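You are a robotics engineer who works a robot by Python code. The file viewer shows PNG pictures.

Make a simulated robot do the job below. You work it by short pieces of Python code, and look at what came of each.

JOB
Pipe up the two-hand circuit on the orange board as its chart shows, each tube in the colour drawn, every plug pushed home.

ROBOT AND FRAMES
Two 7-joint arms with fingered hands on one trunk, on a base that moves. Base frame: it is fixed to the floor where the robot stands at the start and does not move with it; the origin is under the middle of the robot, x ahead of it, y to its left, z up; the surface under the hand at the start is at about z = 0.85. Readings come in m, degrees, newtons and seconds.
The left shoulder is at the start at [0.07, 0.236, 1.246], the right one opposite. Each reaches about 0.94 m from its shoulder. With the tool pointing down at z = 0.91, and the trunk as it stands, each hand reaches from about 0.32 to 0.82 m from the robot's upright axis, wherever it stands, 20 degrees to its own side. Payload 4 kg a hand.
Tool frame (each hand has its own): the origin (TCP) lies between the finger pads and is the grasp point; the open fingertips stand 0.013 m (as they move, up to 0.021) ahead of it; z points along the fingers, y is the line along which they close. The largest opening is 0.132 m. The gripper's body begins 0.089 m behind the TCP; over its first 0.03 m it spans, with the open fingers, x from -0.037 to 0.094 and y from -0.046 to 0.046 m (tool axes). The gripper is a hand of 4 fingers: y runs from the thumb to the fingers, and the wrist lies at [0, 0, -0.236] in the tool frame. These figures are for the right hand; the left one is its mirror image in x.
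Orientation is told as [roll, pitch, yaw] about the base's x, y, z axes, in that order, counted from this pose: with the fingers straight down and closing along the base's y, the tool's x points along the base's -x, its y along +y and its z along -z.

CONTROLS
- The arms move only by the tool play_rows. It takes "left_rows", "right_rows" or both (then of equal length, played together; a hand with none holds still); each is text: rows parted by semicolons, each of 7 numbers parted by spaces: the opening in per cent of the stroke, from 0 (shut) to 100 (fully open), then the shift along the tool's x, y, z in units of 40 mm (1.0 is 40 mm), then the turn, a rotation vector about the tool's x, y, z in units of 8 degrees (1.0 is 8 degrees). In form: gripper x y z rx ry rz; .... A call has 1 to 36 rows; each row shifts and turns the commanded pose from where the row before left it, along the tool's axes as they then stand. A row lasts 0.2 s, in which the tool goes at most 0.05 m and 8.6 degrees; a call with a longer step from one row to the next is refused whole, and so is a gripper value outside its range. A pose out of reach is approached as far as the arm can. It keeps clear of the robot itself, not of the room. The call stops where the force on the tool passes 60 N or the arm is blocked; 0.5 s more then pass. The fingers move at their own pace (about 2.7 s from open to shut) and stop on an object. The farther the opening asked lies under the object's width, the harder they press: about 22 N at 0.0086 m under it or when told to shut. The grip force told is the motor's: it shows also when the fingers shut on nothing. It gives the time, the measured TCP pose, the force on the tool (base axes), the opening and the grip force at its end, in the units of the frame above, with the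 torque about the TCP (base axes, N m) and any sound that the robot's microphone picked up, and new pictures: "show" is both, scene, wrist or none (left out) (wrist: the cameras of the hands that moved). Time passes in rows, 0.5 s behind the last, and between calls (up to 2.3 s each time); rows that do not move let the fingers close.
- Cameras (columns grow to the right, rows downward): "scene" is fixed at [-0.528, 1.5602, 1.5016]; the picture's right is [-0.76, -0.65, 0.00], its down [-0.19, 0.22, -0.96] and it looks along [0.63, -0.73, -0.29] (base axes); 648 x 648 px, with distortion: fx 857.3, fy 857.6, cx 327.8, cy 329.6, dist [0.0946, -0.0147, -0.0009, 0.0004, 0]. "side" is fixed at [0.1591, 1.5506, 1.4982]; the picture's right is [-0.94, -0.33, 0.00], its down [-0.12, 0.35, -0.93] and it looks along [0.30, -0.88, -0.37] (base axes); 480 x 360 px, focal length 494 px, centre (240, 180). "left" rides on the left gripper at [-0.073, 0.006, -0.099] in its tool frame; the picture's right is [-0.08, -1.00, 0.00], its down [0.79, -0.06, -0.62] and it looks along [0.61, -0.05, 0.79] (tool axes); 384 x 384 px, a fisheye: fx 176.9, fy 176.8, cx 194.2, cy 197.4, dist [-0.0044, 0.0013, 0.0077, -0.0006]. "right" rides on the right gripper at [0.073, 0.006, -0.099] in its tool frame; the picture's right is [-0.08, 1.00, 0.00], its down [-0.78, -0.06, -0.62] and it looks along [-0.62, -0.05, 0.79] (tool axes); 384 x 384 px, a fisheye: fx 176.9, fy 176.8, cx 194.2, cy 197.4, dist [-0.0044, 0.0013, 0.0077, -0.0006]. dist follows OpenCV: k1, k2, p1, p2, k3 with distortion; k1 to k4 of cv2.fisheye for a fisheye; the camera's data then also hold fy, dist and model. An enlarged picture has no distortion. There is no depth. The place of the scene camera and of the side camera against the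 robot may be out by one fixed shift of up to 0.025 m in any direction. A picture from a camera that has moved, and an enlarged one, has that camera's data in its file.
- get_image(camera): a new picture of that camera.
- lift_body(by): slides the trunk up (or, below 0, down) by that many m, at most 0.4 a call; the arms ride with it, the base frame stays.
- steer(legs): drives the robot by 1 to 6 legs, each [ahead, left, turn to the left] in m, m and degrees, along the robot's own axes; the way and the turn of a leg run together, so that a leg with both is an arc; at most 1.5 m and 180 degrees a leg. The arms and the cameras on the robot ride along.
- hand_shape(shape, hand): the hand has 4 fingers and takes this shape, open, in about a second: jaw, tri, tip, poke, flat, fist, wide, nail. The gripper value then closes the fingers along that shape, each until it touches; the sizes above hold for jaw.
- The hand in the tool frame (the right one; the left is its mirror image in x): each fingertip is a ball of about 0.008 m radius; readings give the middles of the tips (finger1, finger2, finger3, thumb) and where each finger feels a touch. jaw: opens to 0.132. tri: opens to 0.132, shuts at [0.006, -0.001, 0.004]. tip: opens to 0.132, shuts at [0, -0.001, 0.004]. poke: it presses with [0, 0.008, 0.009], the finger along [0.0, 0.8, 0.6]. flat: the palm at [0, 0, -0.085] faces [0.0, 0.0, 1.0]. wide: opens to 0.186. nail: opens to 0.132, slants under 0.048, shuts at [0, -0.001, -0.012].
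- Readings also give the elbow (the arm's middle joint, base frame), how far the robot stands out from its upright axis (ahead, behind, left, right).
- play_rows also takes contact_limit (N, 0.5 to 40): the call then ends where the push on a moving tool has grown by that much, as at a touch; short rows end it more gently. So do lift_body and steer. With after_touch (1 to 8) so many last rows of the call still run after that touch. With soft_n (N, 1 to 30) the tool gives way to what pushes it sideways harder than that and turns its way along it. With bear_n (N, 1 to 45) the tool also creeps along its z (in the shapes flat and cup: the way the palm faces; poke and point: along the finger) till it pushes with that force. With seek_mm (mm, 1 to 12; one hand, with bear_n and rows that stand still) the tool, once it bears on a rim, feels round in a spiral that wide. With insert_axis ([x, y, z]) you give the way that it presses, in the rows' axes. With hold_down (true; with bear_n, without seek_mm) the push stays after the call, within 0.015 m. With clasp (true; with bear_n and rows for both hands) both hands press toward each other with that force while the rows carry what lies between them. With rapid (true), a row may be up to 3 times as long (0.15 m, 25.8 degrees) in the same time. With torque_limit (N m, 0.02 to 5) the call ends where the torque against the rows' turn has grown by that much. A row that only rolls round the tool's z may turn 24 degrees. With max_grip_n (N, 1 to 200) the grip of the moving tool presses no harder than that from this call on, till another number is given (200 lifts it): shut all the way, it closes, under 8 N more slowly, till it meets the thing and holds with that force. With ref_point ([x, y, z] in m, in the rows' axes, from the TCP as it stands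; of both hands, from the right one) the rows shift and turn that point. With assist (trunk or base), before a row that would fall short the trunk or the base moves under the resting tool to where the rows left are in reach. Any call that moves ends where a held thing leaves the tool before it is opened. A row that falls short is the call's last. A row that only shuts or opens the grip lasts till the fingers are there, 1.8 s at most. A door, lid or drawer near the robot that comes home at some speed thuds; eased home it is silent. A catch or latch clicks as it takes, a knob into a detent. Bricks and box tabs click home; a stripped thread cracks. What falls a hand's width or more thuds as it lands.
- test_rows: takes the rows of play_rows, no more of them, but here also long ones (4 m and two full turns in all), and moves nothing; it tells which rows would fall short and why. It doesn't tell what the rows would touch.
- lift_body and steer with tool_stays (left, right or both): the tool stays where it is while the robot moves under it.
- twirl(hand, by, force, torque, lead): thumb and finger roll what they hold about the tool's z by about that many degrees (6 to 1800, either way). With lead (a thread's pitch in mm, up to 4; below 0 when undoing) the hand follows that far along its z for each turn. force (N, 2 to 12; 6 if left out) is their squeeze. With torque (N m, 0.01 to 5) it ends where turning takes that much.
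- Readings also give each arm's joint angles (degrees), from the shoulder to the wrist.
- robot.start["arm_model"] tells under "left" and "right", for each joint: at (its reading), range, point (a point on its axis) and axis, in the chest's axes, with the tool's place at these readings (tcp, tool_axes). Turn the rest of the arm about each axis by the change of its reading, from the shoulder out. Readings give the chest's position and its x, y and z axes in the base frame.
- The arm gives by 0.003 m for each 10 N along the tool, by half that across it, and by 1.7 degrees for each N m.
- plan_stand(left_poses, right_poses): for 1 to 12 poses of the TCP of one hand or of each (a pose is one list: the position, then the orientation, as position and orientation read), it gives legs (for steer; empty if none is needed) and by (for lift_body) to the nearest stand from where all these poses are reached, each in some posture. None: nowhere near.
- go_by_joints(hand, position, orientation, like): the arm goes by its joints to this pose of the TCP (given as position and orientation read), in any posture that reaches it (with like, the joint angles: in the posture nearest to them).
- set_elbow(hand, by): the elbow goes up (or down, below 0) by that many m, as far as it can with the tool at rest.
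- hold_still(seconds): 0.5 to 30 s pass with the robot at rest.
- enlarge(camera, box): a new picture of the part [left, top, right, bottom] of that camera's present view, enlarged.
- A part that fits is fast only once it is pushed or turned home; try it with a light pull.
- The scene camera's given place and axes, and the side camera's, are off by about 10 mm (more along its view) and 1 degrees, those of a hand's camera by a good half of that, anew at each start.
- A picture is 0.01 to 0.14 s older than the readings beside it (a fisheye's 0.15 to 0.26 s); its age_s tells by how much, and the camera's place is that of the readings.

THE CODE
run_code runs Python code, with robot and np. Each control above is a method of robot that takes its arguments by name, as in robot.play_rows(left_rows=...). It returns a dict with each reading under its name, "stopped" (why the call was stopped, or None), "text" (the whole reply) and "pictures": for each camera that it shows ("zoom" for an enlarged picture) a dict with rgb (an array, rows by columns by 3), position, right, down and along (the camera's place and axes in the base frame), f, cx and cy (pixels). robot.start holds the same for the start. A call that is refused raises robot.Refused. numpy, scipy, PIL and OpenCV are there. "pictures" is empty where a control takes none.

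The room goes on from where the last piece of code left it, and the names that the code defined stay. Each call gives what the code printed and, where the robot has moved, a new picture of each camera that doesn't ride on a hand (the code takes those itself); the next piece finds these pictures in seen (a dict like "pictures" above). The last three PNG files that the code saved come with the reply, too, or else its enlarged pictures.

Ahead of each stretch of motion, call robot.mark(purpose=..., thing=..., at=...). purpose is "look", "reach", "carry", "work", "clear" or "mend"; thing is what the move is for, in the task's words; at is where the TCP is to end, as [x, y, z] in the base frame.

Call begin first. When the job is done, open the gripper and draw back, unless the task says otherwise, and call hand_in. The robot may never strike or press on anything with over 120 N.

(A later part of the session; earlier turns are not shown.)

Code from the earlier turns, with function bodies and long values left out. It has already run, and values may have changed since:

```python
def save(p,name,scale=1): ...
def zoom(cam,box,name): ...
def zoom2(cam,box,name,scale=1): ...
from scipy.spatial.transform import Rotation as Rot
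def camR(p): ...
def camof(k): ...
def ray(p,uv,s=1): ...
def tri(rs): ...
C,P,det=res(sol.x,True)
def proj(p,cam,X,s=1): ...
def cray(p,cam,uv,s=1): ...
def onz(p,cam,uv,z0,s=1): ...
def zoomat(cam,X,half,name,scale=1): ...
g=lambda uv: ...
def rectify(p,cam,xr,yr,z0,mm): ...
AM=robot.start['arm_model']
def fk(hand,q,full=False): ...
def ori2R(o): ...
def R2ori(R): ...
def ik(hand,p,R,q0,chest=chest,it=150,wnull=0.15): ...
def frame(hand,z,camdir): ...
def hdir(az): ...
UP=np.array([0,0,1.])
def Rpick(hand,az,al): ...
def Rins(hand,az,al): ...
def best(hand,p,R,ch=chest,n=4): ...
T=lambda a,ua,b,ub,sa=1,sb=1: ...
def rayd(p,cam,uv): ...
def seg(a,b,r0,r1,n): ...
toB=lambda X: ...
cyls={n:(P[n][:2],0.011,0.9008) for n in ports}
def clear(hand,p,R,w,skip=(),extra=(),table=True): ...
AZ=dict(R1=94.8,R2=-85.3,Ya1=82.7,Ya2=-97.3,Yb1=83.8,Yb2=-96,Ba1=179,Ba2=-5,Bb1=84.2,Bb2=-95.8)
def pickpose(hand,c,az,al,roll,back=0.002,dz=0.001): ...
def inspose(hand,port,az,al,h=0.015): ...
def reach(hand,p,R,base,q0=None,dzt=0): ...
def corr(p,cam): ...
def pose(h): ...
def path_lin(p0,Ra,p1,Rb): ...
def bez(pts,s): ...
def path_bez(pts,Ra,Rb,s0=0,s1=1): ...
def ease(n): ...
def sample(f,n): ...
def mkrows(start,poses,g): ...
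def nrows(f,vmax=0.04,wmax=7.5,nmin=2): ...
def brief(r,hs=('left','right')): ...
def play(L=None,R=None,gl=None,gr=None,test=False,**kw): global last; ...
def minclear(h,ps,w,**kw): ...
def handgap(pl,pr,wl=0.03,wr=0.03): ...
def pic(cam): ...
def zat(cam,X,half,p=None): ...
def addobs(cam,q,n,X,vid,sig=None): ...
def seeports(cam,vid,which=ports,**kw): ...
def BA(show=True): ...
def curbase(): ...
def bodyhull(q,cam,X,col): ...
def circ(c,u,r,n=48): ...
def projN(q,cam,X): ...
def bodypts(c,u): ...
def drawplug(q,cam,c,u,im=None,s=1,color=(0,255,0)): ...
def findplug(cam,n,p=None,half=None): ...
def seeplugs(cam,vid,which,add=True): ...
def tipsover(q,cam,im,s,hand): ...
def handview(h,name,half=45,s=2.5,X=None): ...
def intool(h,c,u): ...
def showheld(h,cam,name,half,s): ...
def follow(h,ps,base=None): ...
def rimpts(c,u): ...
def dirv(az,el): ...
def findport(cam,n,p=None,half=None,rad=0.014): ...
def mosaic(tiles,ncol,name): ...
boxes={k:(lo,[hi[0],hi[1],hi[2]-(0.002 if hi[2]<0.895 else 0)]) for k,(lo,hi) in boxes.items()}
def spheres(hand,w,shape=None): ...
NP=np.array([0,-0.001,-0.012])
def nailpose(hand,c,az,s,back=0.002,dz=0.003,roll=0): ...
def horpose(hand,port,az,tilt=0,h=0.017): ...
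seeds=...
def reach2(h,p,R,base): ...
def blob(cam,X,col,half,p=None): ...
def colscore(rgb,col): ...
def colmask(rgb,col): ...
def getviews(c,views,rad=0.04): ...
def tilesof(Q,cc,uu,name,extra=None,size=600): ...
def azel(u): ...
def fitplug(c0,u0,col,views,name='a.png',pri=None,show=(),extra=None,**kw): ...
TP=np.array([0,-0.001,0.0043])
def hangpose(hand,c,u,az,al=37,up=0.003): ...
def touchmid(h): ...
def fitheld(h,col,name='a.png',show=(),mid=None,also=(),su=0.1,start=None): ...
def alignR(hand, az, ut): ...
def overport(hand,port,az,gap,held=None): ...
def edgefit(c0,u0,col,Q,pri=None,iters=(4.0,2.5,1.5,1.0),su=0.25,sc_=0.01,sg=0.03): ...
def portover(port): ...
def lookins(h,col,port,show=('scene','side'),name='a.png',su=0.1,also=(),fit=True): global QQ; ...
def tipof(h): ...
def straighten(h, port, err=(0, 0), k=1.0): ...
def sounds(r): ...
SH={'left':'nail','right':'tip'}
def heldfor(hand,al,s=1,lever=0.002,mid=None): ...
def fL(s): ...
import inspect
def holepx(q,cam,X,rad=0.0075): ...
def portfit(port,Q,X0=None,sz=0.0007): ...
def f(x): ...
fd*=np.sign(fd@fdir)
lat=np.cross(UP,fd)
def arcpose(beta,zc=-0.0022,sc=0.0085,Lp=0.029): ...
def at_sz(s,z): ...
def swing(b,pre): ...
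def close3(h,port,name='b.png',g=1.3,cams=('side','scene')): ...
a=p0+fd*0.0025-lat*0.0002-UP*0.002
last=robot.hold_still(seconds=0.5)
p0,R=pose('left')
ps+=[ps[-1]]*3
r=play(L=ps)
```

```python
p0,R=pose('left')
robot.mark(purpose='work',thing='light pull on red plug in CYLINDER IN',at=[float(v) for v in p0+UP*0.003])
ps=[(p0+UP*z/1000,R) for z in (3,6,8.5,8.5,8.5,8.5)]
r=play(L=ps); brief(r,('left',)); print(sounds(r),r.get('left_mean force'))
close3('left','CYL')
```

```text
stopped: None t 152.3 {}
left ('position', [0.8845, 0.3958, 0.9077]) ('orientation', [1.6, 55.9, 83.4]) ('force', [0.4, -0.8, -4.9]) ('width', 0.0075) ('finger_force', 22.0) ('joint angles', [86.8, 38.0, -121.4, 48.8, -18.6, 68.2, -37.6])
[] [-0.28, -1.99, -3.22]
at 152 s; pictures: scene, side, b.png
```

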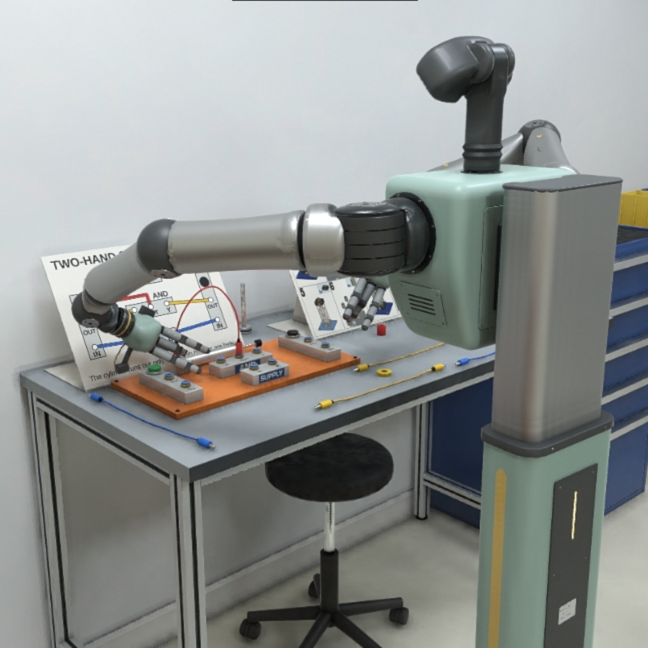

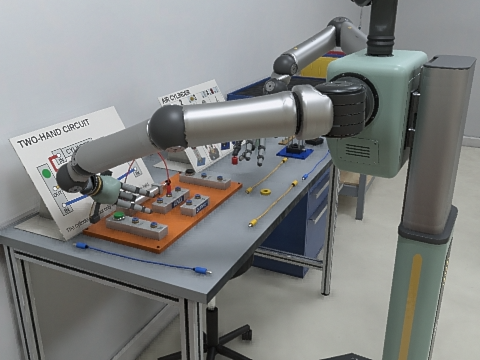

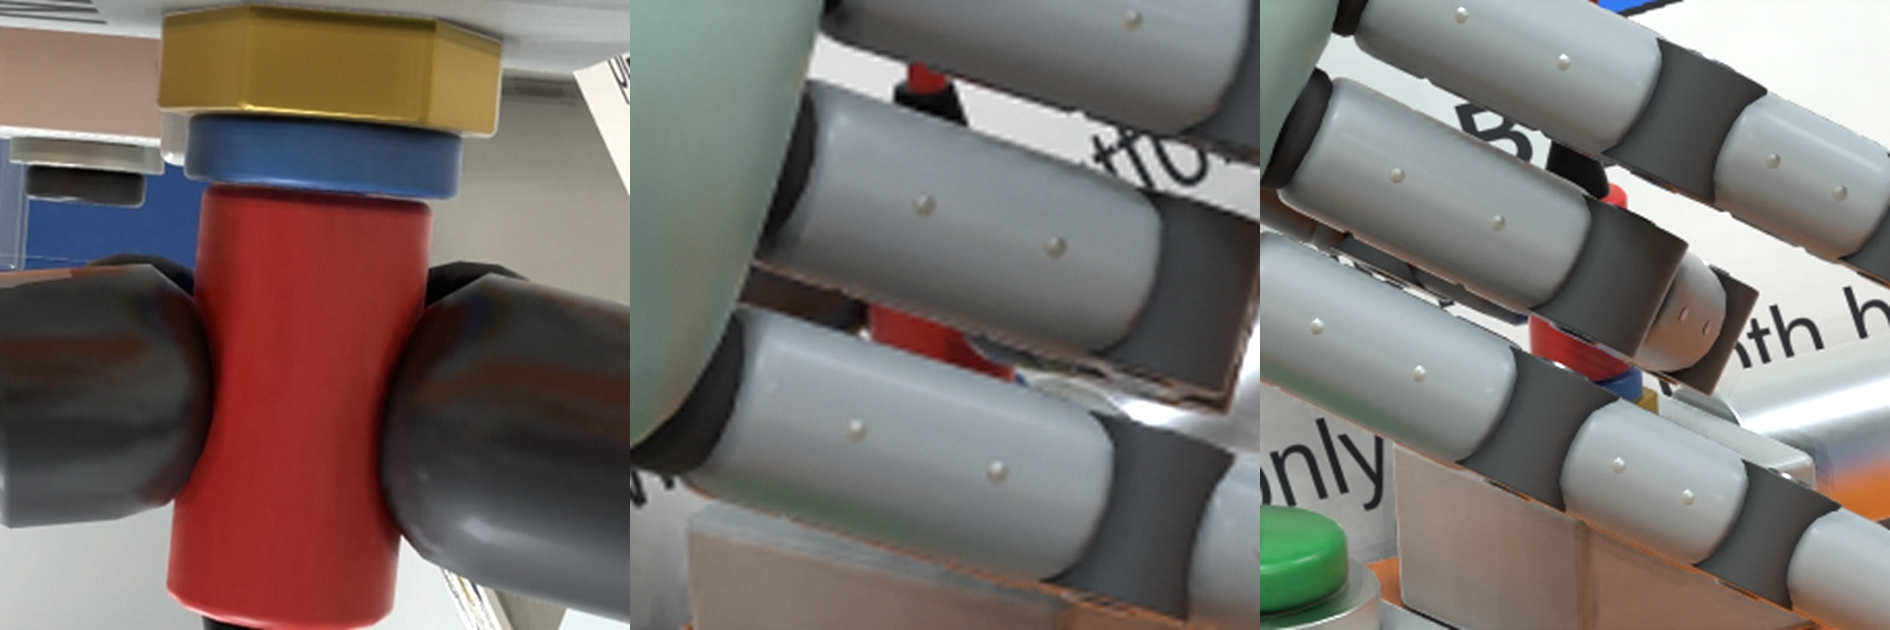

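```python
plugged=['AOUT','CYL']
from scipy.optimize import minimize
def arch(a,b,L=0.298,n=30):
    A=P[a]+UP*0.034; B=P[b]+UP*0.034; d=np.linalg.norm((B-A)[:2]); e=(B-A)*[1,1,0]/d; ds=L/n
    th0=np.linspace(np.pi/2,-np.pi/2,n)
    so=minimize(lambda t:np.sum(np.diff(np.r_[np.pi/2,t,-np.pi/2])**2*np.r_[2,np.ones(n-1),2]),th0,constraints={'type':'eq','fun':lambda t:np.array([np.cos(t).sum()*ds-d,np.sin(t).sum()*ds])*100},method='SLSQP')
    s=np.r_[0,np.cumsum(np.cos(so.x))*ds]; z=np.r_[0,np.cumsum(np.sin(so.x))*ds]; return A+np.outer(s,e)+np.outer(z,UP)
ARCH={k:arch(*k) for k in (('AOUT','CYL'),('X','G_OUT'),('A','G_IN'),('Y','K_OUT'),('B','K_IN'))}
print({k:round(v[:,2].max(),3) for k,v in ARCH.items()})
def tubeclear(h,p,R,w,keys,shape=None):
    S,lab=spheres(h,w,shape); X=S[:,:3]@R.T+p; best=(1,'','')
    for k in keys:
        D=np.linalg.norm(X[:,None]-ARCH[k][None],axis=2)-S[:,3][:,None]-0.002; i,j=np.unravel_index(D.argmin(),D.shape)
        if D[i,j]<best[0]: best=(D[i,j],k[0]+str(j),str(lab[i]))
    return (round(float(best[0])*1000),)+best[1:]
def tableB(h,port,done,als=(25,37),azs=range(-130,131,10),extra=()):
    old=SH[h]; SH[h]='tip'; ex=[x for k in done for x in k]+list(extra)
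    for az in azs:
        o=[]
        for al in als:
            p,R=overport(h,port,az,-0.014,held=heldfor(h,al,mid=np.array([0,0,0.0044])))
            c=min(clear(h,p,R,w,skip=(port,),extra=ex)[0] for w in (0.014,0.028)); t=tubeclear(h,p,R,0.028,done)
            o.append((al,float(c[0]),c[1],c[2],t))
        if max(x[1] for x in o)>0: print(h,port,az,o)
    SH[h]=old
red=[('AOUT','CYL')]
tableB('right','X',red,azs=range(-60,101,10)); tableB('left','X',red,azs=range(-140,30,10))
tableB('right','G_OUT',red,azs=range(-60,101,10))
```

```text
{('AOUT', 'CYL'): np.float64(1.049), ('X', 'G_OUT'): np.float64(1.047), ('A', 'G_IN'): np.float64(1.04), ('Y', 'K_OUT'): np.float64(1.047), ('B', 'K_IN'): np.float64(1.04)}
right X -60 [(25, 0.7, 'plugCYL', 'idle', (4, 'AOUT28', 'idle')), (37, -4.2, 'plugCYL', 'idle', (1, 'AOUT28', 'idle'))]
right X -40 [(25, 0.8, 'plugCYL', 'idle', (7, 'AOUT30', 'idle')), (37, 5.8, 'plugCYL', 'idle', (12, 'AOUT29', 'idle'))]
right X -30 [(25, 11.0, 'plugAOUT', 'act', (17, 'AOUT0', 'act')), (37, 14.2, 'plugAOUT', 'act', (20, 'AOUT0', 'act'))]
right X -20 [(25, 5.5, 'plugAOUT', 'act', (11, 'AOUT1', 'act')), (37, 8.5, 'plugAOUT', 'act', (15, 'AOUT0', 'act'))]
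right X -10 [(25, -0.9, 'plugAOUT', 'act', (5, 'AOUT1', 'act')), (37, 3.1, 'plugAOUT', 'act', (9, 'AOUT0', 'act'))]
right X 40 [(25, 2.4, 'plugAOUT', 'act', (-13, 'AOUT5', 'act')), (37, -5.3, 'plugAOUT', 'act', (-7, 'AOUT3', 'act'))]
right X 50 [(25, 8.1, 'plugAOUT', 'act', (-19, 'AOUT9', 'palm')), (37, 0.7, 'plugAOUT', 'act', (-5, 'AOUT4', 'act'))]
right X 60 [(25, 13.8, 'plugAOUT', 'act', (-20, 'AOUT9', 'palm')), (37, 7.8, 'plugAOUT', 'act', (-7, 'AOUT8', 'palm'))]
right X 70 [(25, 18.7, 'A', 'idle', (-14, 'AOUT10', 'palm')), (37, 14.9, 'A', 'idle', (-8, 'AOUT8', 'palm'))]
right X 80 [(25, 12.1, 'A', 'idle', (-10, 'AOUT10', 'palm')), (37, 6.8, 'A', 'idle', (-9, 'AOUT8', 'palm'))]
right X 90 [(25, 11.8, 'A', 'idle', (-12, 'AOUT9', 'palm')), (37, 6.5, 'A', 'idle', (-14, 'AOUT8', 'palm'))]
right X 100 [(25, 13.7, 'B', 'idle', (-13, 'AOUT9', 'palm')), (37, 8.7, 'B', 'idle', (-13, 'AOUT8', 'palm'))]
left X -140 [(25, 19.3, 'AND', 'tip', (-15, 'AOUT16', 'palm')), (37, 16.3, 'plugCYL', 'cam', (-13, 'AOUT19', 'palm'))]
left X -130 [(25, 19.3, 'AND', 'tip', (-17, 'AOUT20', 'palm')), (37, 19.3, 'AND', 'tip', (-17, 'AOUT19', 'palm'))]
left X -120 [(25, 19.3, 'AND', 'tip', (-11, 'AOUT17', 'palm')), (37, 19.3, 'AND', 'tip', (-7, 'AOUT19', 'palm'))]
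left X -110 [(25, 19.3, 'AND', 'tip', (-4, 'AOUT17', 'palm')), (37, 19.3, 'AND', 'tip', (5, 'AOUT20', 'palm'))]
left X -100 [(25, 19.3, 'AND', 'tip', (3, 'AOUT17', 'palm')), (37, 19.3, 'AND', 'tip', (16, 'AOUT20', 'palm'))]
left X -90 [(25, 19.3, 'AND', 'tip', (11, 'AOUT17', 'palm')), (37, 19.3, 'AND', 'tip', (24, 'AOUT20', 'palm'))]
left X -80 [(25, 18.8, 'A', 'idle', (18, 'AOUT17', 'palm')), (37, 15.2, 'A', 'idle', (29, 'AOUT28', 'act'))]
left X -70 [(25, 12.1, 'A', 'idle', (19, 'AOUT12', 'back')), (37, 6.9, 'A', 'idle', (34, 'AOUT28', 'act'))]
left X -60 [(25, 11.8, 'A', 'idle', (19, 'AOUT12', 'back')), (37, 6.4, 'A', 'idle', (35, 'AOUT0', 'tip'))]
left X -50 [(25, 13.8, 'B', 'idle', (18, 'AOUT12', 'back')), (37, 9.0, 'B', 'idle', (30, 'AOUT0', 'act'))]
left X -40 [(25, 10.9, 'B', 'idle', (17, 'AOUT12', 'back')), (37, 5.2, 'B', 'idle', (24, 'AOUT0', 'act'))]
left X -30 [(25, 7.6, 'plugAOUT', 'act', (14, 'AOUT0', 'act')), (37, 8.3, 'B', 'idle', (17, 'AOUT0', 'act'))]
left X -20 [(25, 1.0, 'plugAOUT', 'act', (7, 'AOUT4', 'idle')), (37, 3.4, 'plugAOUT', 'act', (10, 'AOUT0', 'act'))]
right G_OUT -60 [(25, 15.0, 'green', 'tip', (110, 'AOUT30', 'tip')), (37, 15.0, 'green', 'tip', (110, 'AOUT30', 'tip'))]
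right G_OUT -50 [(25, 17.6, 'green', 'tip', (113, 'AOUT30', 'tip')), (37, 17.6, 'green', 'tip', (113, 'AOUT30', 'tip'))]
right G_OUT -40 [(25, 19.3, 'G', 'tip', (111, 'AOUT30', 'tip')), (37, 19.3, 'G', 'tip', (112, 'AOUT30', 'tip'))]
right G_OUT -30 [(25, 19.3, 'G', 'tip', (108, 'AOUT30', 'tip')), (37, 19.3, 'G', 'tip', (108, 'AOUT30', 'tip'))]
right G_OUT -20 [(25, 19.3, 'G', 'tip', (104, 'AOUT30', 'tip')), (37, 19.3, 'G', 'tip', (105, 'AOUT30', 'tip'))]
right G_OUT -10 [(25, 19.3, 'G', 'tip', (99, 'AOUT30', 'act')), (37, 19.3, 'G', 'tip', (101, 'AOUT30', 'tip'))]
right G_OUT 0 [(25, 19.3, 'G', 'tip', (94, 'AOUT30', 'act')), (37, 19.3, 'G', 'tip', (97, 'AOUT30', 'act'))]
right G_OUT 10 [(25, 19.3, 'G', 'tip', (86, 'AOUT27', 'act')), (37, 19.3, 'G', 'tip', (91, 'AOUT30', 'act'))]
right G_OUT 20 [(25, 19.3, 'G', 'tip', (77, 'AOUT27', 'act')), (37, 19.3, 'G', 'tip', (84, 'AOUT28', 'act'))]
right G_OUT 30 [(25, 19.3, 'G', 'tip', (69, 'AOUT27', 'act')), (37, 19.3, 'G', 'tip', (74, 'AOUT28', 'act'))]
right G_OUT 40 [(25, 19.3, 'G', 'tip', (62, 'AOUT28', 'act')), (37, 19.3, 'G', 'tip', (66, 'AOUT28', 'act'))]
right G_OUT 50 [(25, 18.2, 'green', 'tip', (57, 'AOUT28', 'act')), (37, 18.4, 'green', 'tip', (58, 'AOUT28', 'act'))]
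right G_OUT 60 [(25, 15.5, 'green', 'tip', (54, 'AOUT28', 'act')), (37, 15.6, 'green', 'tip', (53, 'AOUT28', 'act'))]
right G_OUT 70 [(25, 13.4, 'green', 'tip', (50, 'AOUT18', 'palm')), (37, 13.4, 'green', 'tip', (42, 'AOUT13', 'wrist'))]
right G_OUT 80 [(25, 12.0, 'green', 'tip', (39, 'AOUT19', 'palm')), (37, 12.0, 'green', 'tip', (24, 'AOUT13', 'wrist'))]
right G_OUT 90 [(25, 11.4, 'green', 'tip', (31, 'AOUT20', 'palm')), (37, 11.3, 'green', 'tip', (8, 'AOUT14', 'wrist'))]
right G_OUT 100 [(25, 11.6, 'green', 'tip', (26, 'AOUT21', 'palm')), (37, 11.4, 'green', 'tip', (-3, 'AOUT16', 'wrist'))]
at 152 s; pictures: none, as the robot has not moved
```

```python
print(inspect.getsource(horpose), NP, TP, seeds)
def tableT(h,port,done,azs,tilts=(0,6,20),extra=(),base=None):
    old=SH[h]; SH[h]='nail'; ex=[x for k in done for x in k]+list(extra)
    for az in azs:
        o=[]
        for tl in tilts:
            p,R=horpose(h,port,az,tl,h=0.0155)
            c=min(clear(h,p,R,w,skip=(port,),extra=ex)[0] for w in (0.012,0.026)); t=tubeclear(h,p,R,0.026,done)
            o.append((tl,float(c[0]),c[1],c[2],t[0]))
        p,R=horpose(h,port,az,6); print(h,port,az,o,reach2(h,p,R,base or curbase()))
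    SH[h]=old
tableT('left','G_OUT',red,range(-90,-19,10),extra=('X',))
tableT('left','G_IN',red+[('X','G_OUT')],range(-70,1,10),extra=('A',))
for az in (-40,-30,-20,60,70):
    for al in (25,37):
        p,R=overport('right','X',az,-0.014,held=heldfor('right',al)); print('X',az,al,reach2('right',p,R,curbase()))
tableB('right','A',red+[('X','G_OUT')],azs=range(-20,91,15))
```

```text
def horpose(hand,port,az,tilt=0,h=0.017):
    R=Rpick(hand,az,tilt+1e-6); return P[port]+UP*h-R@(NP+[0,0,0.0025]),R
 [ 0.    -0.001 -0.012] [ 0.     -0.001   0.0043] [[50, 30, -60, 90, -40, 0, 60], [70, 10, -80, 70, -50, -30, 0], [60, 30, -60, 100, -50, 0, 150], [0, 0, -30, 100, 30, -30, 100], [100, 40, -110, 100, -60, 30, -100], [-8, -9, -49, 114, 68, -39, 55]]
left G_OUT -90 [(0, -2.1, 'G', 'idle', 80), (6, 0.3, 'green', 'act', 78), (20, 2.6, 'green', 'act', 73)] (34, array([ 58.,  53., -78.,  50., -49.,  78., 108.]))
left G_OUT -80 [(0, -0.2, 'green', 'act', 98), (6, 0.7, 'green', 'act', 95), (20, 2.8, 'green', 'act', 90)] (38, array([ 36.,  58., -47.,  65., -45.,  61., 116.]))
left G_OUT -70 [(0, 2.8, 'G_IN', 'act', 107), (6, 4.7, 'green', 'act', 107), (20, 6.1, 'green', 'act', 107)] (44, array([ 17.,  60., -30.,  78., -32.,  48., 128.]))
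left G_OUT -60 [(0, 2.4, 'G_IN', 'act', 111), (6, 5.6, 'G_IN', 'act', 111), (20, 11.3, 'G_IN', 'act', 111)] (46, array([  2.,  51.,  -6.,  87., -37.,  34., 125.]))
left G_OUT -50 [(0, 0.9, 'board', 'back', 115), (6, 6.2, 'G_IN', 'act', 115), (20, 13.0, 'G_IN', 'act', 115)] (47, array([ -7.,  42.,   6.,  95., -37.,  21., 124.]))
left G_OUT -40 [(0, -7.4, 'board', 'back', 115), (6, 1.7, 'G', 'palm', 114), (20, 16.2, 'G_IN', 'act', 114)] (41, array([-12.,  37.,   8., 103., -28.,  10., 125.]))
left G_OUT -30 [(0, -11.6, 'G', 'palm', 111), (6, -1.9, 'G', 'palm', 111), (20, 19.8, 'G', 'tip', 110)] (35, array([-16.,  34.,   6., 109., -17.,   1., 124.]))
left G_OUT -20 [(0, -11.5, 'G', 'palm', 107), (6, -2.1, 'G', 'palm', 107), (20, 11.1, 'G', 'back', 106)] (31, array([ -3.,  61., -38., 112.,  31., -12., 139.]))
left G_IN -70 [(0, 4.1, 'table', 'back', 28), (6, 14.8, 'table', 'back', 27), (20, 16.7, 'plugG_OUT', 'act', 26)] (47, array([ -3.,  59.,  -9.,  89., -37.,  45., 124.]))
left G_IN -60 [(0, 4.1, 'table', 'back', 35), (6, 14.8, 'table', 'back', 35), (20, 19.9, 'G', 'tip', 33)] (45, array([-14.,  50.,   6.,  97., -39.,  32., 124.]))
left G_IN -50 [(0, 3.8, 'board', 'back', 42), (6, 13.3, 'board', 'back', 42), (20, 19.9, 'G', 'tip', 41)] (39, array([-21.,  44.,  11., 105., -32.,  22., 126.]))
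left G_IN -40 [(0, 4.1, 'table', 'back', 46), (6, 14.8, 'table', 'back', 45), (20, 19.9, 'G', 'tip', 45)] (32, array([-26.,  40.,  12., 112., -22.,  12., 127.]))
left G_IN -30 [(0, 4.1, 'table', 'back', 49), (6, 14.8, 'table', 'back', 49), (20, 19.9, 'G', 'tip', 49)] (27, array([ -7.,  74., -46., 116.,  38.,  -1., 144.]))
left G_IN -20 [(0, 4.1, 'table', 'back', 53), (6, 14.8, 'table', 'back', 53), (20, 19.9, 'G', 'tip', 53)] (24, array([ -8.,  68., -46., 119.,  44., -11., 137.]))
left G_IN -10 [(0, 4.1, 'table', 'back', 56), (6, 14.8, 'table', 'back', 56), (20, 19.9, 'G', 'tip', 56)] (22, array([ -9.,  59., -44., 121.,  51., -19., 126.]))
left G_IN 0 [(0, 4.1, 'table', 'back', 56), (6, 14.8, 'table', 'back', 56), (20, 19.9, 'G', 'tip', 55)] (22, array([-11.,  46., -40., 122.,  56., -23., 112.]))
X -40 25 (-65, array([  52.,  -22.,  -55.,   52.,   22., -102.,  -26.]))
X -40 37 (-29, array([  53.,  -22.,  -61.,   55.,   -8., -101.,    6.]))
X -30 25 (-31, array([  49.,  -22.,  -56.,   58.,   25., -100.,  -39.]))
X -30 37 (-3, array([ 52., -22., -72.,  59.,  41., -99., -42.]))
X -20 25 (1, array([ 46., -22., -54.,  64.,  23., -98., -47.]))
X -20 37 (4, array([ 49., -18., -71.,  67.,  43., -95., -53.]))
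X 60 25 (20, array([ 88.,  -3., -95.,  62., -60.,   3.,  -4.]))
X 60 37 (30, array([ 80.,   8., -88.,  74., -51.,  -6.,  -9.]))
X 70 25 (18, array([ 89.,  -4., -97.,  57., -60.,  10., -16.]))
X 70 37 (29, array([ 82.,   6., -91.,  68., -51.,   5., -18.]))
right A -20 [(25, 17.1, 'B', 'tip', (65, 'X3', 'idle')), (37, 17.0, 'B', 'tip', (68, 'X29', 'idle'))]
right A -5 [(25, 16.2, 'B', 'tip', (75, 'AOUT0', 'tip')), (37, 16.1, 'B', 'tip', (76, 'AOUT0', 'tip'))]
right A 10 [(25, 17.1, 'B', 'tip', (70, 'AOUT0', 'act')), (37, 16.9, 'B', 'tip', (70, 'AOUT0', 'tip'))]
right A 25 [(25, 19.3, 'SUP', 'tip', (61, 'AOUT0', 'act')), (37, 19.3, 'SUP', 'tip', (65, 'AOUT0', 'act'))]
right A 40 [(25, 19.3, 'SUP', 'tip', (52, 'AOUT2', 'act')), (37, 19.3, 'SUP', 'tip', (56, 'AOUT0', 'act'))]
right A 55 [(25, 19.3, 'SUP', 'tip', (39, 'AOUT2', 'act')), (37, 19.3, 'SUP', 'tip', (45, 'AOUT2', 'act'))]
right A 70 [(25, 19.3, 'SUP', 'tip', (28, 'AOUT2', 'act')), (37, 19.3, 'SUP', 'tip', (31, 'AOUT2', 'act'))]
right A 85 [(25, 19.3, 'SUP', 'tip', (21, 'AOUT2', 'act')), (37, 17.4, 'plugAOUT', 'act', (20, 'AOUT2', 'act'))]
at 152 s; pictures: none, as the robot has not moved
```

```python
st2=curbase(); st1=(0.141,0.147,-0.3)
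oldSH=dict(SH); SH['left']=SH['right']='nail'
for n in ('Ya1','Ya2','Yb1','Yb2','Ba1','Ba2','Bb1','Bb2'):
    for h in ('left','right'):
        p,R=nailpose(h,P[n],AZ[n],-1,back=0.001,roll=0.8)
        c=clear(h,p,R,0.024,table=False)[0]
        print(n,h,(float(c[0]),c[1],c[2]),'st2',reach2(h,p,R,st2),'st1',reach2(h,p,R,st1))
SH.update(oldSH)
tableT('right','G_OUT',red,range(10,71,10),extra=('X',))
for az in (-100,-90,-80):
    p,R=overport('left','X',az,-0.014,held=heldfor('left',37,mid=np.array([0,0,0.0044]))); print('X left',az,reach2('left',p,R,curbase()))
print(cyls.keys(),boxes.keys())
```

```text
Ya1 left (33.0, 'board', 'idle') st2 (7, array([ 101.,   24., -121.,  132.,  -63.,  -10., -164.])) st1 (6, array([  90.,   44., -108.,  128.,  -75.,  -11.,  165.]))
Ya1 right (80.5, 'board', 'act') st2 (12, array([  96.,  -10., -111.,  103.,  -67.,    2.,   20.])) st1 (1, array([  93.,  -21., -109.,   79.,  -70.,    7.,   18.]))
Ya2 left (86.7, 'ring', 'act') st2 (-59, array([  87.,  -22., -104.,   72.,  -77.,    3.,   12.])) st1 (7, array([  95.,  -16., -110.,   95.,  -68.,    4.,   14.]))
Ya2 right (65.1, 'ring', 'idle') st2 (5, array([  88.,   54., -107.,  134.,  -77.,  -14.,  166.])) st1 (6, array([ 100.,   32., -121.,  134.,  -66.,  -12., -166.]))
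Yb1 left (-27.7, 'K', 'idle') st2 (6, array([ 106.,  -13., -126.,   87.,  -51.,   16., -165.])) st1 (1, array([  89.,    5., -104.,   91.,  -76.,   -2.,  170.]))
Yb1 right (-4.7, 'ring', 'act') st2 (16, array([  96.,   24., -114.,  108.,  -68.,    0.,  -11.])) st1 (19, array([  98.,   13., -116.,  101.,  -65.,    4.,    3.]))
Yb2 left (10.9, 'rods', 'back') st2 (-416, array([  89.,  -22., -146.,   19.,  -16.,   61.,   46.])) st1 (-347, array([  94.,  -22., -130.,   39.,  -61.,   34.,    3.]))
Yb2 right (1.4, 'glass', 'idle') st2 (7, array([ 84.,  68., -98.,  97., -77.,  -4., 115.])) st1 (6, array([ 83.,  69., -98., 113., -78.,  -8., 139.]))
Ba1 left (99.4, 'board', 'cam') st2 (6, array([  84.,   84., -102.,  129.,  -77.,  -12., -127.])) st1 (9, array([  92.,   78., -108.,  105.,  -75.,   -4., -154.]))
Ba1 right (91.7, 'board', 'idle') st2 (-321, array([  26.,  -22.,  -62.,   56.,   14., -108.,  139.])) st1 (-493, array([  97.,  -22., -144.,   38.,  -47.,   47.,  -61.]))
Ba2 left (-12.6, 'green', 'idle') st2 (12, array([  89.,   28., -121.,   31.,  -71.,   27.,   12.])) st1 (-228, array([  82.,   17., -146.,    3.,   -1.,   78.,   64.]))
Ba2 right (10.7, 'board', 'act') st2 (-372, array([  92.,  -19., -146.,   21.,    0.,   57.,  137.])) st1 (-382, array([  91.,  -19., -146.,   17.,   -1.,   53.,  131.]))
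Bb1 left (137.0, 'ring', 'idle') st2 (-164, array([  24.,  -22.,  -63.,   69.,   19., -111.,   54.])) st1 (-18, array([  17.,  -22.,  -63.,   90.,   12., -114.,   49.]))
Bb1 right (145.4, 'plate', 'cam') st2 (8, array([  91.,   69., -110.,  133.,  -76.,  -12.,  -31.])) st1 (4, array([  93.,   52., -114.,  139.,  -74.,  -14.,    0.]))
Bb2 left (22.6, 'plate', 'act') st2 (-668, array([  90.,  -22., -146.,   22.,  -23.,   56.,   60.])) st1 (-594, array([  89.,  -22., -119.,   37.,  -72.,   23.,   16.]))
Bb2 right (-8.4, 'plate', 'idle') st2 (10, array([ 29.,  91., -46.,  85., -73.,   2.,  81.])) st1 (28, array([ 21., 108., -56., 116., -52.,   2., 110.]))
right G_OUT 10 [(0, -12.2, 'G', 'palm', 57), (6, -4.0, 'G', 'back', 55), (20, 9.8, 'G', 'back', 49)] (-36, array([ 34., -22., -85.,  50.,  53., -28., 118.]))
right G_OUT 20 [(0, -11.9, 'G', 'palm', 40), (6, -2.1, 'G', 'palm', 37), (20, 16.8, 'AND', 'idle', 32)] (6, array([ 31., -17., -77.,  62.,  40., -21., 113.]))
right G_OUT 30 [(0, -7.7, 'board', 'back', 23), (6, -2.5, 'CYLb', 'idle', 21), (20, 2.1, 'CYLb', 'idle', 16)] (12, array([ 30., -11., -71.,  68.,  24., -17., 113.]))
right G_OUT 40 [(0, -7.7, 'board', 'back', 11), (6, -6.4, 'CYLb', 'idle', 10), (20, -4.9, 'CYLb', 'idle', 9)] (15, array([ 31.,  -7., -65.,  70.,   9., -11., 115.]))
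right G_OUT 50 [(0, -12.4, 'SUP', 'wrist', 12), (6, -6.7, 'CYLb', 'idle', 14), (20, -4.9, 'CYLb', 'idle', 17)] (17, array([ 34.,  -5., -60.,  68.,  -6.,  -5., 117.]))
right G_OUT 60 [(0, -27.7, 'B', 'wrist', 22), (6, -5.5, 'B', 'wrist', 23), (20, -1.2, 'CYLb', 'idle', 26)] (17, array([ 39.,  -5., -58.,  62., -18.,   4., 118.]))
right G_OUT 70 [(0, -28.6, 'B', 'wrist', 18), (6, -9.2, 'AND', 'back', 15), (20, -2.2, 'plugX', 'palm', 15)] (16, array([ 46.,  -7., -59.,  51., -28.,  16., 118.]))
X left -100 (25, array([ 87.,  45., -97.,  77., -58.,  31., -52.]))
X left -90 (32, array([ 87.,  50., -98.,  86., -51.,  24., -38.]))
X left -80 (34, array([ 83.,  53., -93.,  93., -50.,  15., -28.]))
dict_keys(['G_OUT', 'G_IN', 'CYL', 'X', 'AOUT', 'Y', 'A', 'B', 'K_OUT', 'K_IN', 'green', 'black', 'bush', 'glass', 'ring', 'rods', 'capb', 'cap', 'piston']) dict_keys(['board', 'K', 'G', 'SUP', 'AND', 'CYLb', 'chart', 'chart_b', 'chart_c', 'chart2', 'chart2b', 'chart2c', 'plate'])
at 152 s; pictures: none, as the robot has not moved
```

```python
am=robot.start['arm_model']['left']
try:
    print([j['range'] for j in am['joints']])
except Exception as e: print(am)
p,R=nailpose('left',P['Ya1'],AZ['Ya1'],-1,back=0.001,roll=0.8); print(p,R2ori(R))
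for s in ([90,44,-108,128,-75,-11,165],[40,60,-50,120,-70,0,150],[0,50,0,120,-70,0,150],[20,80,-40,120,-70,0,150]):
    print(reach('left',p,R,st2,q0=s))
```

```text
{'at': [-25.63, 146.39, 17.94, 103.72, -54.7, 41.82, -129.8], 'range': [[-66.0, 170.0], [-23.0, 147.0], [-147.0, 147.0], [2.0, 144.0], [-84.0, 84.0], [-115.0, 115.0], [-172.0, 172.0]], 'point': [[0.0656, 0.1615, 0.0006], [0.0656, 0.2347, 0.0007], [0.1029, 0.2924, 0.0791], [0.2191, 0.4188, 0.2541], [0.467, 0.3272, 0.1558], [0.5075, 0.3608, 0.0976], [0.5079, 0.3608, 0.0426]], 'axis': [[0.0, -1.0, -0.0006], [0.9031, 0.0003, -0.4293], [-0.3576, -0.553, -0.7525], [0.052, 0.7927, -0.6073], [-0.5686, -0.4764, -0.6706], [-0.6399, 0.7684, -0.0034], [-0.0061, -0.0007, 1.0]], 'slides': [False, False, False, False, False, False, False], 'tcp': [0.509, 0.3609, -0.1388], 'tool_axes': [[-1.0, 0.0002, -0.0061], [0.0002, 1.0, 0.0007], [0.0061, 0.0007, -1.0]]}
[0.5211 0.3319 0.8486] [  0.8   0.  -97.3]
(np.float64(-114.4619590964029), array([ 81.824 ,  29.8863, -99.6346, 130.6162, -83.    , -15.0209, 171.    ]))
(np.float64(-114.45606347925565), array([ 81.6504,  29.9051, -99.4452, 130.6387, -83.    , -15.1191, 171.    ]))
(np.float64(-114.46411197548231), array([ 81.5707,  29.9129, -99.3581, 130.6495, -83.    , -15.1646, 171.    ]))
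(np.float64(-114.46058733560612), array([ 81.6   ,  29.9101, -99.3901, 130.6455, -83.    , -15.1479, 171.    ]))
at 152 s; pictures: none, as the robot has not moved
```

```python
MT=np.array([0,0,0.0044]); MN=np.array([0,-0.0015,-0.0122])
def bpose(h,port,az,al=37,gap=-0.014): return overport(h,port,az,gap,held=heldfor(h,al,mid=MT))
def ppose(h,port,az,al,gap=-0.014): return overport(h,port,az,gap,held=heldfor(h,al,mid=MN))
keys=[('Ya1','left',nailpose('left',P['Ya1'],AZ['Ya1'],-1),[90,44,-108,128,-75,-11,165]),
('X','right',bpose('right','X',68),[80,8,-88,74,-51,-6,-9]),
('GO','left',horpose('left','G_OUT',-52,8),[-7,42,6,95,-37,21,124]),
('Ba1','left',nailpose('left',P['Ba1'],AZ['Ba1'],1),[92,78,-108,105,-75,-4,26]),
('A','right',bpose('right','A',40),[80,8,-88,74,-51,-6,20]),
('GI','left',ppose('left','G_IN',-60,70),[70,50,-90,70,-30,50,-30]),
('Yb2','right',nailpose('right',P['Yb2'],AZ['Yb2'],-1),[83,69,-98,113,-78,-8,139]),
('Y','left',bpose('left','Y',-80),[80,8,-88,74,-51,-6,-9]),
('KO','right',horpose('right','K_OUT',39,8),[-7,42,6,95,-37,21,124]),
('Bb1','right',nailpose('right',P['Bb1'],AZ['Bb1'],-1),[93,52,-114,139,-74,-14,0]),
('B','left',bpose('left','B',-50),[80,8,-88,74,-51,-6,20]),
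('KI','right',horpose('right','K_IN',30,8),[-7,42,6,95,-37,21,124])]
import time; t0=time.time()
for st in [(0.141,0.147,0),(0.17,0.147,0),(0.17,0.19,5),(0.17,0.21,10),(0.14,0.19,5),(0.12,0.17,0),(0.17,0.12,-6),(0.2,0.15,0)]:
    print(st,[(n,int(reach(h,p,R,st,q0=q)[0])) for n,h,(p,R),q in keys])
print(time.time()-t0)
```

```text
(0.141, 0.147, 0) [('Ya1', 6), ('X', 19), ('GO', 31), ('Ba1', 7), ('A', 25), ('GI', 64), ('Yb2', 7), ('Y', 28), ('KO', 37), ('Bb1', 4), ('B', 31), ('KI', 29)]
(0.17, 0.147, 0) [('Ya1', 2), ('X', 23), ('GO', 32), ('Ba1', 7), ('A', 24), ('GI', 58), ('Yb2', 7), ('Y', 29), ('KO', 35), ('Bb1', -14), ('B', 25), ('KI', 25)]
(0.17, 0.19, 5) [('Ya1', -11), ('X', 32), ('GO', 32), ('Ba1', 8), ('A', 24), ('GI', 56), ('Yb2', 7), ('Y', 29), ('KO', 31), ('Bb1', -37), ('B', 29), ('KI', 20)]
(0.17, 0.21, 10) [('Ya1', -7), ('X', 32), ('GO', 32), ('Ba1', 10), ('A', 23), ('GI', 58), ('Yb2', 11), ('Y', 29), ('KO', 28), ('Bb1', -53), ('B', 33), ('KI', 17)]
(0.14, 0.19, 5) [('Ya1', 3), ('X', 32), ('GO', 31), ('Ba1', 9), ('A', 25), ('GI', 63), ('Yb2', 6), ('Y', 29), ('KO', 36), ('Bb1', 1), ('B', 33), ('KI', 24)]
(0.12, 0.17, 0) [('Ya1', 6), ('X', 20), ('GO', 31), ('Ba1', 8), ('A', 27), ('GI', 66), ('Yb2', 8), ('Y', 28), ('KO', 38), ('Bb1', 7), ('B', 34), ('KI', 31)]
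(0.17, 0.12, -6) [('Ya1', 5), ('X', 7), ('GO', 32), ('Ba1', 10), ('A', 13), ('GI', 59), ('Yb2', 9), ('Y', 28), ('KO', 33), ('Bb1', 3), ('B', 20), ('KI', 30)]
(0.2, 0.15, 0) [('Ya1', -20), ('X', 26), ('GO', 33), ('Ba1', 7), ('A', 22), ('GI', 53), ('Yb2', 6), ('Y', 29), ('KO', 31), ('Bb1', -56), ('B', 19), ('KI', 21)]
2.0899155139923096
at 152 s; pictures: none, as the robot has not moved
```

```python
def nullscan(h,p,R,base,q0=None,step=4):
    Rb=Rot.from_euler('z',base[2],degrees=True).as_matrix(); c=np.array([base[0],base[1],1.245]); pl=Rb.T@(np.array(p)-c); Rl=Rb.T@R
    rg=np.array(AM[h]['range']); 
    if q0 is None: m,q0=reach2(h,p,R,base)
    def solve(q):
        for k in range(12):
            pp,RR,pts,axs=fk(h,q,True); e=np.r_[pl-pp,0.3*Rot.from_matrix(Rl@RR.T).as_rotvec()]; J=np.vstack([np.cross(axs,pp-pts).T,0.3*axs.T])
            dq=np.linalg.pinv(J)@e; q=q+np.degrees(dq*min(1,0.2/(abs(dq).max()+1e-9)))
        return q,np.linalg.norm(e),np.linalg.svd(J)[2][-1],pts[3]
    q,e,n,el=solve(np.array(q0,float)); out=[]
    for sg in (1,-1):
        qq=q.copy(); nn=n*sg
        for k in range(110):
            qq,e,n2,el=solve(qq+nn*step); nn=n2*np.sign(n2@nn)
            if e>0.002: break
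            w=(qq+180)%360-180; m=np.minimum(w-rg[:,0],rg[:,1]-w); out.append((sg*k,w,m[:6].min(),el[2]+1.245))
            if m[:6].min()<-15: break
    out.sort(key=lambda a:a[0]); ok=[o for o in out if o[2]>2]
    if not ok: return 'none'
    ii=np.linspace(0,len(ok)-1,6).astype(int); return ' '.join('j7=%d(m%d,ez%.2f)'%(ok[i][1][6],ok[i][2],ok[i][3]) for i in ii)
for az in (-50,-20,0,20): print('L G_IN',az,nullscan('left',*horpose('left','G_IN',az,8),st2))
for az in (-55,): print('L G_OUT',az,nullscan('left',*horpose('left','G_OUT',az,8),st2))
for az in (20,25): print('R G_OUT',az,nullscan('right',*horpose('right','G_OUT',az,12),st2))
print('R Ya1',nullscan('right',*nailpose('right',P['Ya1'],AZ['Ya1'],-1),st2))
print('R Ya2',nullscan('right',*nailpose('right',P['Ya2'],AZ['Ya2'],-1),st2))
print('L Ya1',nullscan('left',*nailpose('left',P['Ya1'],AZ['Ya1'],-1),st2))
print('L Ba1',nullscan('left',*nailpose('left',P['Ba1'],AZ['Ba1'],-1),st2))
for st in [st2,(0.17,0.284,0),(0.17,0.284,10),(0.15,0.33,0),(0.15,0.33,10),(0.15,0.38,0),(0.14,0.22,15),(0.14,0.25,25)]:
    print(st,[(az,al,int(reach('right',*bpose('right','X',az,al),st,q0=[49,-18,-71,67,43,-95,-53])[0])) for az in (-30,-20) for al in (37,48)])
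```

```text
L G_IN -50 j7=108(m3,ez0.91) j7=122(m38,ez0.98) j7=142(m36,ez1.11) j7=152(m37,ez1.16) j7=157(m38,ez1.18) j7=162(m3,ez1.21)
L G_IN -20 j7=95(m2,ez0.91) j7=108(m22,ez0.92) j7=125(m22,ez1.01) j7=138(m23,ez1.11) j7=142(m24,ez1.14) j7=147(m4,ez1.17)
L G_IN 0 j7=119(m3,ez1.06) j7=116(m14,ez1.03) j7=110(m20,ez0.99) j7=101(m19,ez0.94) j7=93(m19,ez0.92) j7=83(m3,ez0.93)
L G_IN 20 j7=68(m2,ez0.93) j7=72(m11,ez0.91) j7=76(m23,ez0.90) j7=79(m24,ez0.90) j7=84(m13,ez0.91) j7=87(m2,ez0.93)
L G_OUT -55 j7=103(m3,ez0.93) j7=118(m33,ez0.98) j7=140(m49,ez1.08) j7=154(m49,ez1.14) j7=163(m43,ez1.17) j7=174(m2,ez1.21)
R G_OUT 20 j7=97(m2,ez0.96) j7=112(m6,ez0.97) j7=138(m10,ez1.02) j7=159(m9,ez1.07) j7=-176(m6,ez1.12) j7=-151(m2,ez1.17)
R G_OUT 25 j7=91(m2,ez0.95) j7=117(m10,ez0.98) j7=135(m13,ez1.01) j7=158(m12,ez1.07) j7=-177(m9,ez1.13) j7=-149(m2,ez1.19)
R Ya1 j7=15(m2,ez1.21) j7=17(m9,ez1.24) j7=19(m13,ez1.26) j7=24(m9,ez1.31) j7=27(m6,ez1.34) j7=32(m2,ez1.37)
R Ya2 j7=169(m3,ez1.35) j7=168(m9,ez1.32) j7=167(m9,ez1.29) j7=167(m10,ez1.27) j7=166(m10,ez1.24) j7=165(m2,ez1.21)
L Ya1 j7=-158(m2,ez1.40) j7=-160(m7,ez1.38) j7=-162(m12,ez1.34) j7=-165(m12,ez1.28) j7=-166(m11,ez1.25) j7=-167(m2,ez1.21)
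L Ba1 j7=-128(m2,ez1.21) j7=-128(m4,ez1.22) j7=-128(m6,ez1.23) j7=-127(m8,ez1.24) j7=-127(m10,ez1.25) j7=-127(m3,ez1.26)
(0.1727, 0.2842, -9.8) [(-30, 37, 2), (-30, 48, 4), (-20, 37, 6), (-20, 48, 9)]
(0.17, 0.284, 0) [(-30, 37, 9), (-30, 48, 9), (-20, 37, 13), (-20, 48, 14)]
(0.17, 0.284, 10) [(-30, 37, 3), (-30, 48, 3), (-20, 37, 7), (-20, 48, 8)]
(0.15, 0.33, 0) [(-30, 37, 10), (-30, 48, 11), (-20, 37, 14), (-20, 48, 17)]
(0.15, 0.33, 10) [(-30, 37, 4), (-30, 48, 5), (-20, 37, 9), (-20, 48, 11)]
(0.15, 0.38, 0) [(-30, 37, 9), (-30, 48, 11), (-20, 37, 14), (-20, 48, 17)]
(0.14, 0.22, 15) [(-30, 37, 6), (-30, 48, 6), (-20, 37, 10), (-20, 48, 11)]
(0.14, 0.25, 25) [(-30, 37, -2), (-30, 48, -2), (-20, 37, 4), (-20, 48, 5)]
at 152 s; pictures: none, as the robot has not moved
```

```python
kG=[('Yb2','right',nailpose('right',P['Yb2'],AZ['Yb2']+8,-1),[83,69,-98,113,-78,-8,120]),
('X','left',bpose('left','X',-88),[87,50,-98,86,-51,24,-38]),
('GO','right',horpose('right','G_OUT',22,14),[31,-11,-71,68,24,-17,130]),
('Bb1','right',nailpose('right',P['Bb1'],AZ['Bb1'],-1),[93,52,-114,139,-74,-14,-30]),
('A','left',bpose('left','A',-80),[87,50,-98,86,-51,24,-38]),
('GI','right',horpose('right','G_IN',25,10),[31,-11,-71,68,24,-17,130])]
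for st in [st2,(0.17,0.284,0),(0.17,0.284,8),(0.15,0.33,0),(0.15,0.33,8),(0.15,0.38,0),(0.15,0.25,8),(0.15,0.2,8),(0.125,0.17,0)]:
    print(st,[(n,int(reach(h,p,R,st,q0=q)[0])) for n,h,(p,R),q in kG])
yel=red+[('X','G_OUT')]
tableT('right','G_IN',yel,range(10,61,10),extra=('A',),tilts=(0,6,14))
tableT('right','G_OUT',red,(16,20,24,28),extra=('X',),tilts=(10,14,18))
tableB('left','A',yel,azs=range(-100,-30,15),als=(37,))
SH['right']='nail'
for dy in (0,6,12):
    p,R=nailpose('right',P['Yb2'],AZ['Yb2']+dy,-1,back=0.001,roll=0.8); print(dy,clear('right',p,R,0.024,table=False))
SH['right']='tip'; print(cyls['glass'],cyls['rods'],cyls['bush'],cyls['ring'])
```

```text
(0.1727, 0.2842, -9.8) [('Yb2', 8), ('X', 29), ('GO', 8), ('Bb1', 8), ('A', 31), ('GI', 11)]
(0.17, 0.284, 0) [('Yb2', 7), ('X', 29), ('GO', 16), ('Bb1', 4), ('A', 32), ('GI', 19)]
(0.17, 0.284, 8) [('Yb2', 12), ('X', 28), ('GO', 23), ('Bb1', 1), ('A', 31), ('GI', 24)]
(0.15, 0.33, 0) [('Yb2', 7), ('X', 29), ('GO', 22), ('Bb1', 8), ('A', 32), ('GI', 25)]
(0.15, 0.33, 8) [('Yb2', 11), ('X', 29), ('GO', 29), ('Bb1', 8), ('A', 32), ('GI', 31)]
(0.15, 0.38, 0) [('Yb2', 7), ('X', 30), ('GO', 29), ('Bb1', 10), ('A', 32), ('GI', 32)]
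(0.15, 0.25, 8) [('Yb2', 9), ('X', 27), ('GO', 18), ('Bb1', 1), ('A', 31), ('GI', 19)]
(0.15, 0.2, 8) [('Yb2', 8), ('X', 26), ('GO', 10), ('Bb1', -21), ('A', 30), ('GI', 12)]
(0.125, 0.17, 0) [('Yb2', 8), ('X', 25), ('GO', -84), ('Bb1', 6), ('A', 29), ('GI', -30)]
right G_IN 10 [(0, 4.1, 'table', 'back', 52), (6, 14.8, 'table', 'back', 51), (14, 19.5, 'G', 'tip', 50)] (-13, array([ 25., -22., -85.,  60.,  60., -25., 105.]))
right G_IN 20 [(0, 4.1, 'table', 'back', 46), (6, 14.8, 'table', 'back', 46), (14, 17.7, 'AND', 'idle', 46)] (8, array([ 25., -15., -81.,  71.,  47., -23., 105.]))
right G_IN 30 [(0, 4.1, 'table', 'back', 44), (6, 13.2, 'board', 'back', 44), (14, 18.9, 'G', 'act', 44)] (14, array([ 25.,  -8., -76.,  78.,  31., -20., 108.]))
right G_IN 40 [(0, -5.4, 'board', 'back', 40), (6, 5.4, 'board', 'back', 40), (14, 19.1, 'G', 'act', 39)] (19, array([ 25.,  -4., -69.,  81.,  15., -16., 111.]))
right G_IN 50 [(0, -7.6, 'board', 'back', 33), (6, 3.1, 'board', 'back', 32), (14, 18.0, 'board', 'back', 32)] (21, array([ 27.,  -2., -64.,  80.,  -1., -11., 114.]))
right G_IN 60 [(0, -7.6, 'board', 'back', 25), (6, 3.1, 'board', 'back', 25), (14, 12.5, 'plugA', 'wrist', 24)] (22, array([ 31.,  -1., -60.,  76., -15.,  -3., 117.]))
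right G_OUT 16 [(10, 4.7, 'G', 'palm', 43), (14, 7.9, 'G', 'back', 41), (18, 12.1, 'G', 'back', 40)] (3, array([ 31., -20., -79.,  58.,  45., -23., 114.]))
right G_OUT 20 [(10, 4.5, 'G', 'palm', 36), (14, 11.0, 'G', 'palm', 34), (18, 16.9, 'CYLb', 'idle', 33)] (6, array([ 31., -17., -77.,  62.,  40., -21., 113.]))
right G_OUT 24 [(10, 4.3, 'G', 'palm', 29), (14, 9.1, 'CYLb', 'idle', 27), (18, 10.5, 'CYLb', 'idle', 26)] (8, array([ 31., -14., -75.,  65.,  34., -19., 113.]))
right G_OUT 28 [(10, 1.6, 'CYLb', 'idle', 23), (14, 3.0, 'CYLb', 'idle', 21), (18, 4.3, 'CYLb', 'idle', 20)] (11, array([ 30., -12., -72.,  67.,  28., -18., 113.]))
left A -100 [(37, 16.5, 'plugX', 'act', (19, 'X2', 'act'))]
left A -85 [(37, 19.3, 'SUP', 'tip', (29, 'X2', 'act'))]
left A -70 [(37, 19.3, 'SUP', 'tip', (43, 'X2', 'act'))]
left A -55 [(37, 19.3, 'SUP', 'tip', (55, 'X0', 'act'))]
left A -40 [(37, 19.3, 'SUP', 'tip', (63, 'X0', 'act'))]
0 [(np.float64(1.4), 'glass', 'idle'), (np.float64(10.8), 'rods', 'back'), (np.float64(34.3), 'plate', 'idle')]
6 [(np.float64(8.1), 'glass', 'idle'), (np.float64(11.9), 'rods', 'back'), (np.float64(40.3), 'plate', 'act')]
12 [(np.float64(13.8), 'rods', 'back'), (np.float64(17.0), 'glass', 'idle'), (np.float64(36.3), 'plate', 'act')]
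([0.69, -0.285], 0.025, 0.945) ([0.556, -0.334], 0.036, 1.003) ([0.747, -0.139], 0.013, 0.877) ([0.556, 0.103], 0.018, 0.861)
at 152 s; pictures: none, as the robot has not moved
```

```python
def lens(ps,p0,R0):
    a=[(p0,R0)]+ps; return max(np.linalg.norm(x[0]-y[0]) for x,y in zip(a[:-1],a[1:])),max(np.degrees(Rot.from_matrix(x[1].T@y[1]).magnitude()) for x,y in zip(a[:-1],a[1:]))
p0,R0=pose('left'); z=R0[:,2]
rel=[(p0-UP*0.002,R0)]*3
pa=p0-UP*0.002
Rw=Rins('left',-75,37); pw=np.array([0.585,0.25,1.0])
f=path_bez([pa,pa-z*0.07+UP*0.02,np.array([0.86,0.53,1.06]),np.array([0.62,0.50,1.08]),pw],R0,Rw,0.05,0.8)
PLs=sample(f,18)
print(lens(PLs,pa,R0))
print(minclear('left',PLs,0.026,skip=()),[tubeclear('left',p,R,0.026,red)[0] for p,R in PLs]); print([float(clear('left',p,R,0.026)[0][0]) for p,R in PLs[:6]],clear('left',pa,R0,0.026))
pr0,Rr0=pose('right'); SH['right']='nail'
pp,Rp=nailpose('right',P['Yb2'],AZ['Yb2']+8,-1,back=0.001,roll=0.8); pre=pp+UP*0.024
g=path_bez([pr0,np.array([0.60,0.0,1.03]),pre+np.array([0,0.045,0.13]),pre+UP*0.05,pre],Rr0,Rp,0,0.75)
PRs=sample(g,25); print(lens(PRs,pr0,Rr0),minclear('right',PRs,0.04,table=False),[float(clear('right',p,R,0.03,table=False)[0][0]) for p,R in PRs])
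print(play(L=rel+PLs,test=True)[:200]); print(play(R=PRs,test=True)[:300]); print(follow('right',PRs))
```

```text
(np.float64(0.04401994581532419), np.float64(4.438156008619701))
(np.float64(4.7), 'plugCYL', 'tip', 0) [17, 15, 18, 26, 37, 50, 66, 83, 101, 116, 131, 143, 149, 151, 152, 152, 154, 157]
[4.7, 7.4, 12.2, 22.1, 39.1, 59.8] [(np.float64(4.7), 'plugCYL', 'tip'), (np.float64(6.8), 'CYL', 'tip'), (np.float64(9.9), 'G', 'cam')]
(np.float64(0.026298317412397094), np.float64(17.807511770934024)) (np.float64(10.9), 'glass', 'idle', 24) [49.6, 56.0, 67.1, 84.5, 107.9, 135.5, 149.9, 160.2, 143.7, 115.9, 99.6, 80.2, 66.1, 55.2, 46.4, 38.9, 31.8, 24.4, 19.0, 15.4, 13.1, 11.8, 11.2, 11.0, 10.9]
every row is in reach
left fingertips at the last pose, as now bent (base frame): [[0.71, 0.761, 0.78], [0.701, 0.686, 0.809], [0.672, 0.738, 0.767], [0.706, 0.664, 0.819]]
right hand would fall short: row 6, 7, 8, 9, 10, 11, 12, 14, 15, 16, 17, 18, 19, 20, 21, 22, 23, 24, 25 (row 6: joint 4 at its end (1 is at the shoulder); short by 0.007 m and 3.0 degrees; another posture of the arm reaches the last pose; with assist the robot looks for a place from which the rows a
([-4, 1, 2, 3, 3, -15, -48, -59, -39, 2, -7, -106, -192, -257, -296, -333, -354, -365, -373, -379, -384, -387, -389, -390, -390], array([ 137.,   47., -146.,  103.,  -44.,   32., -171.]))
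at 152 s; pictures: scene, side
```

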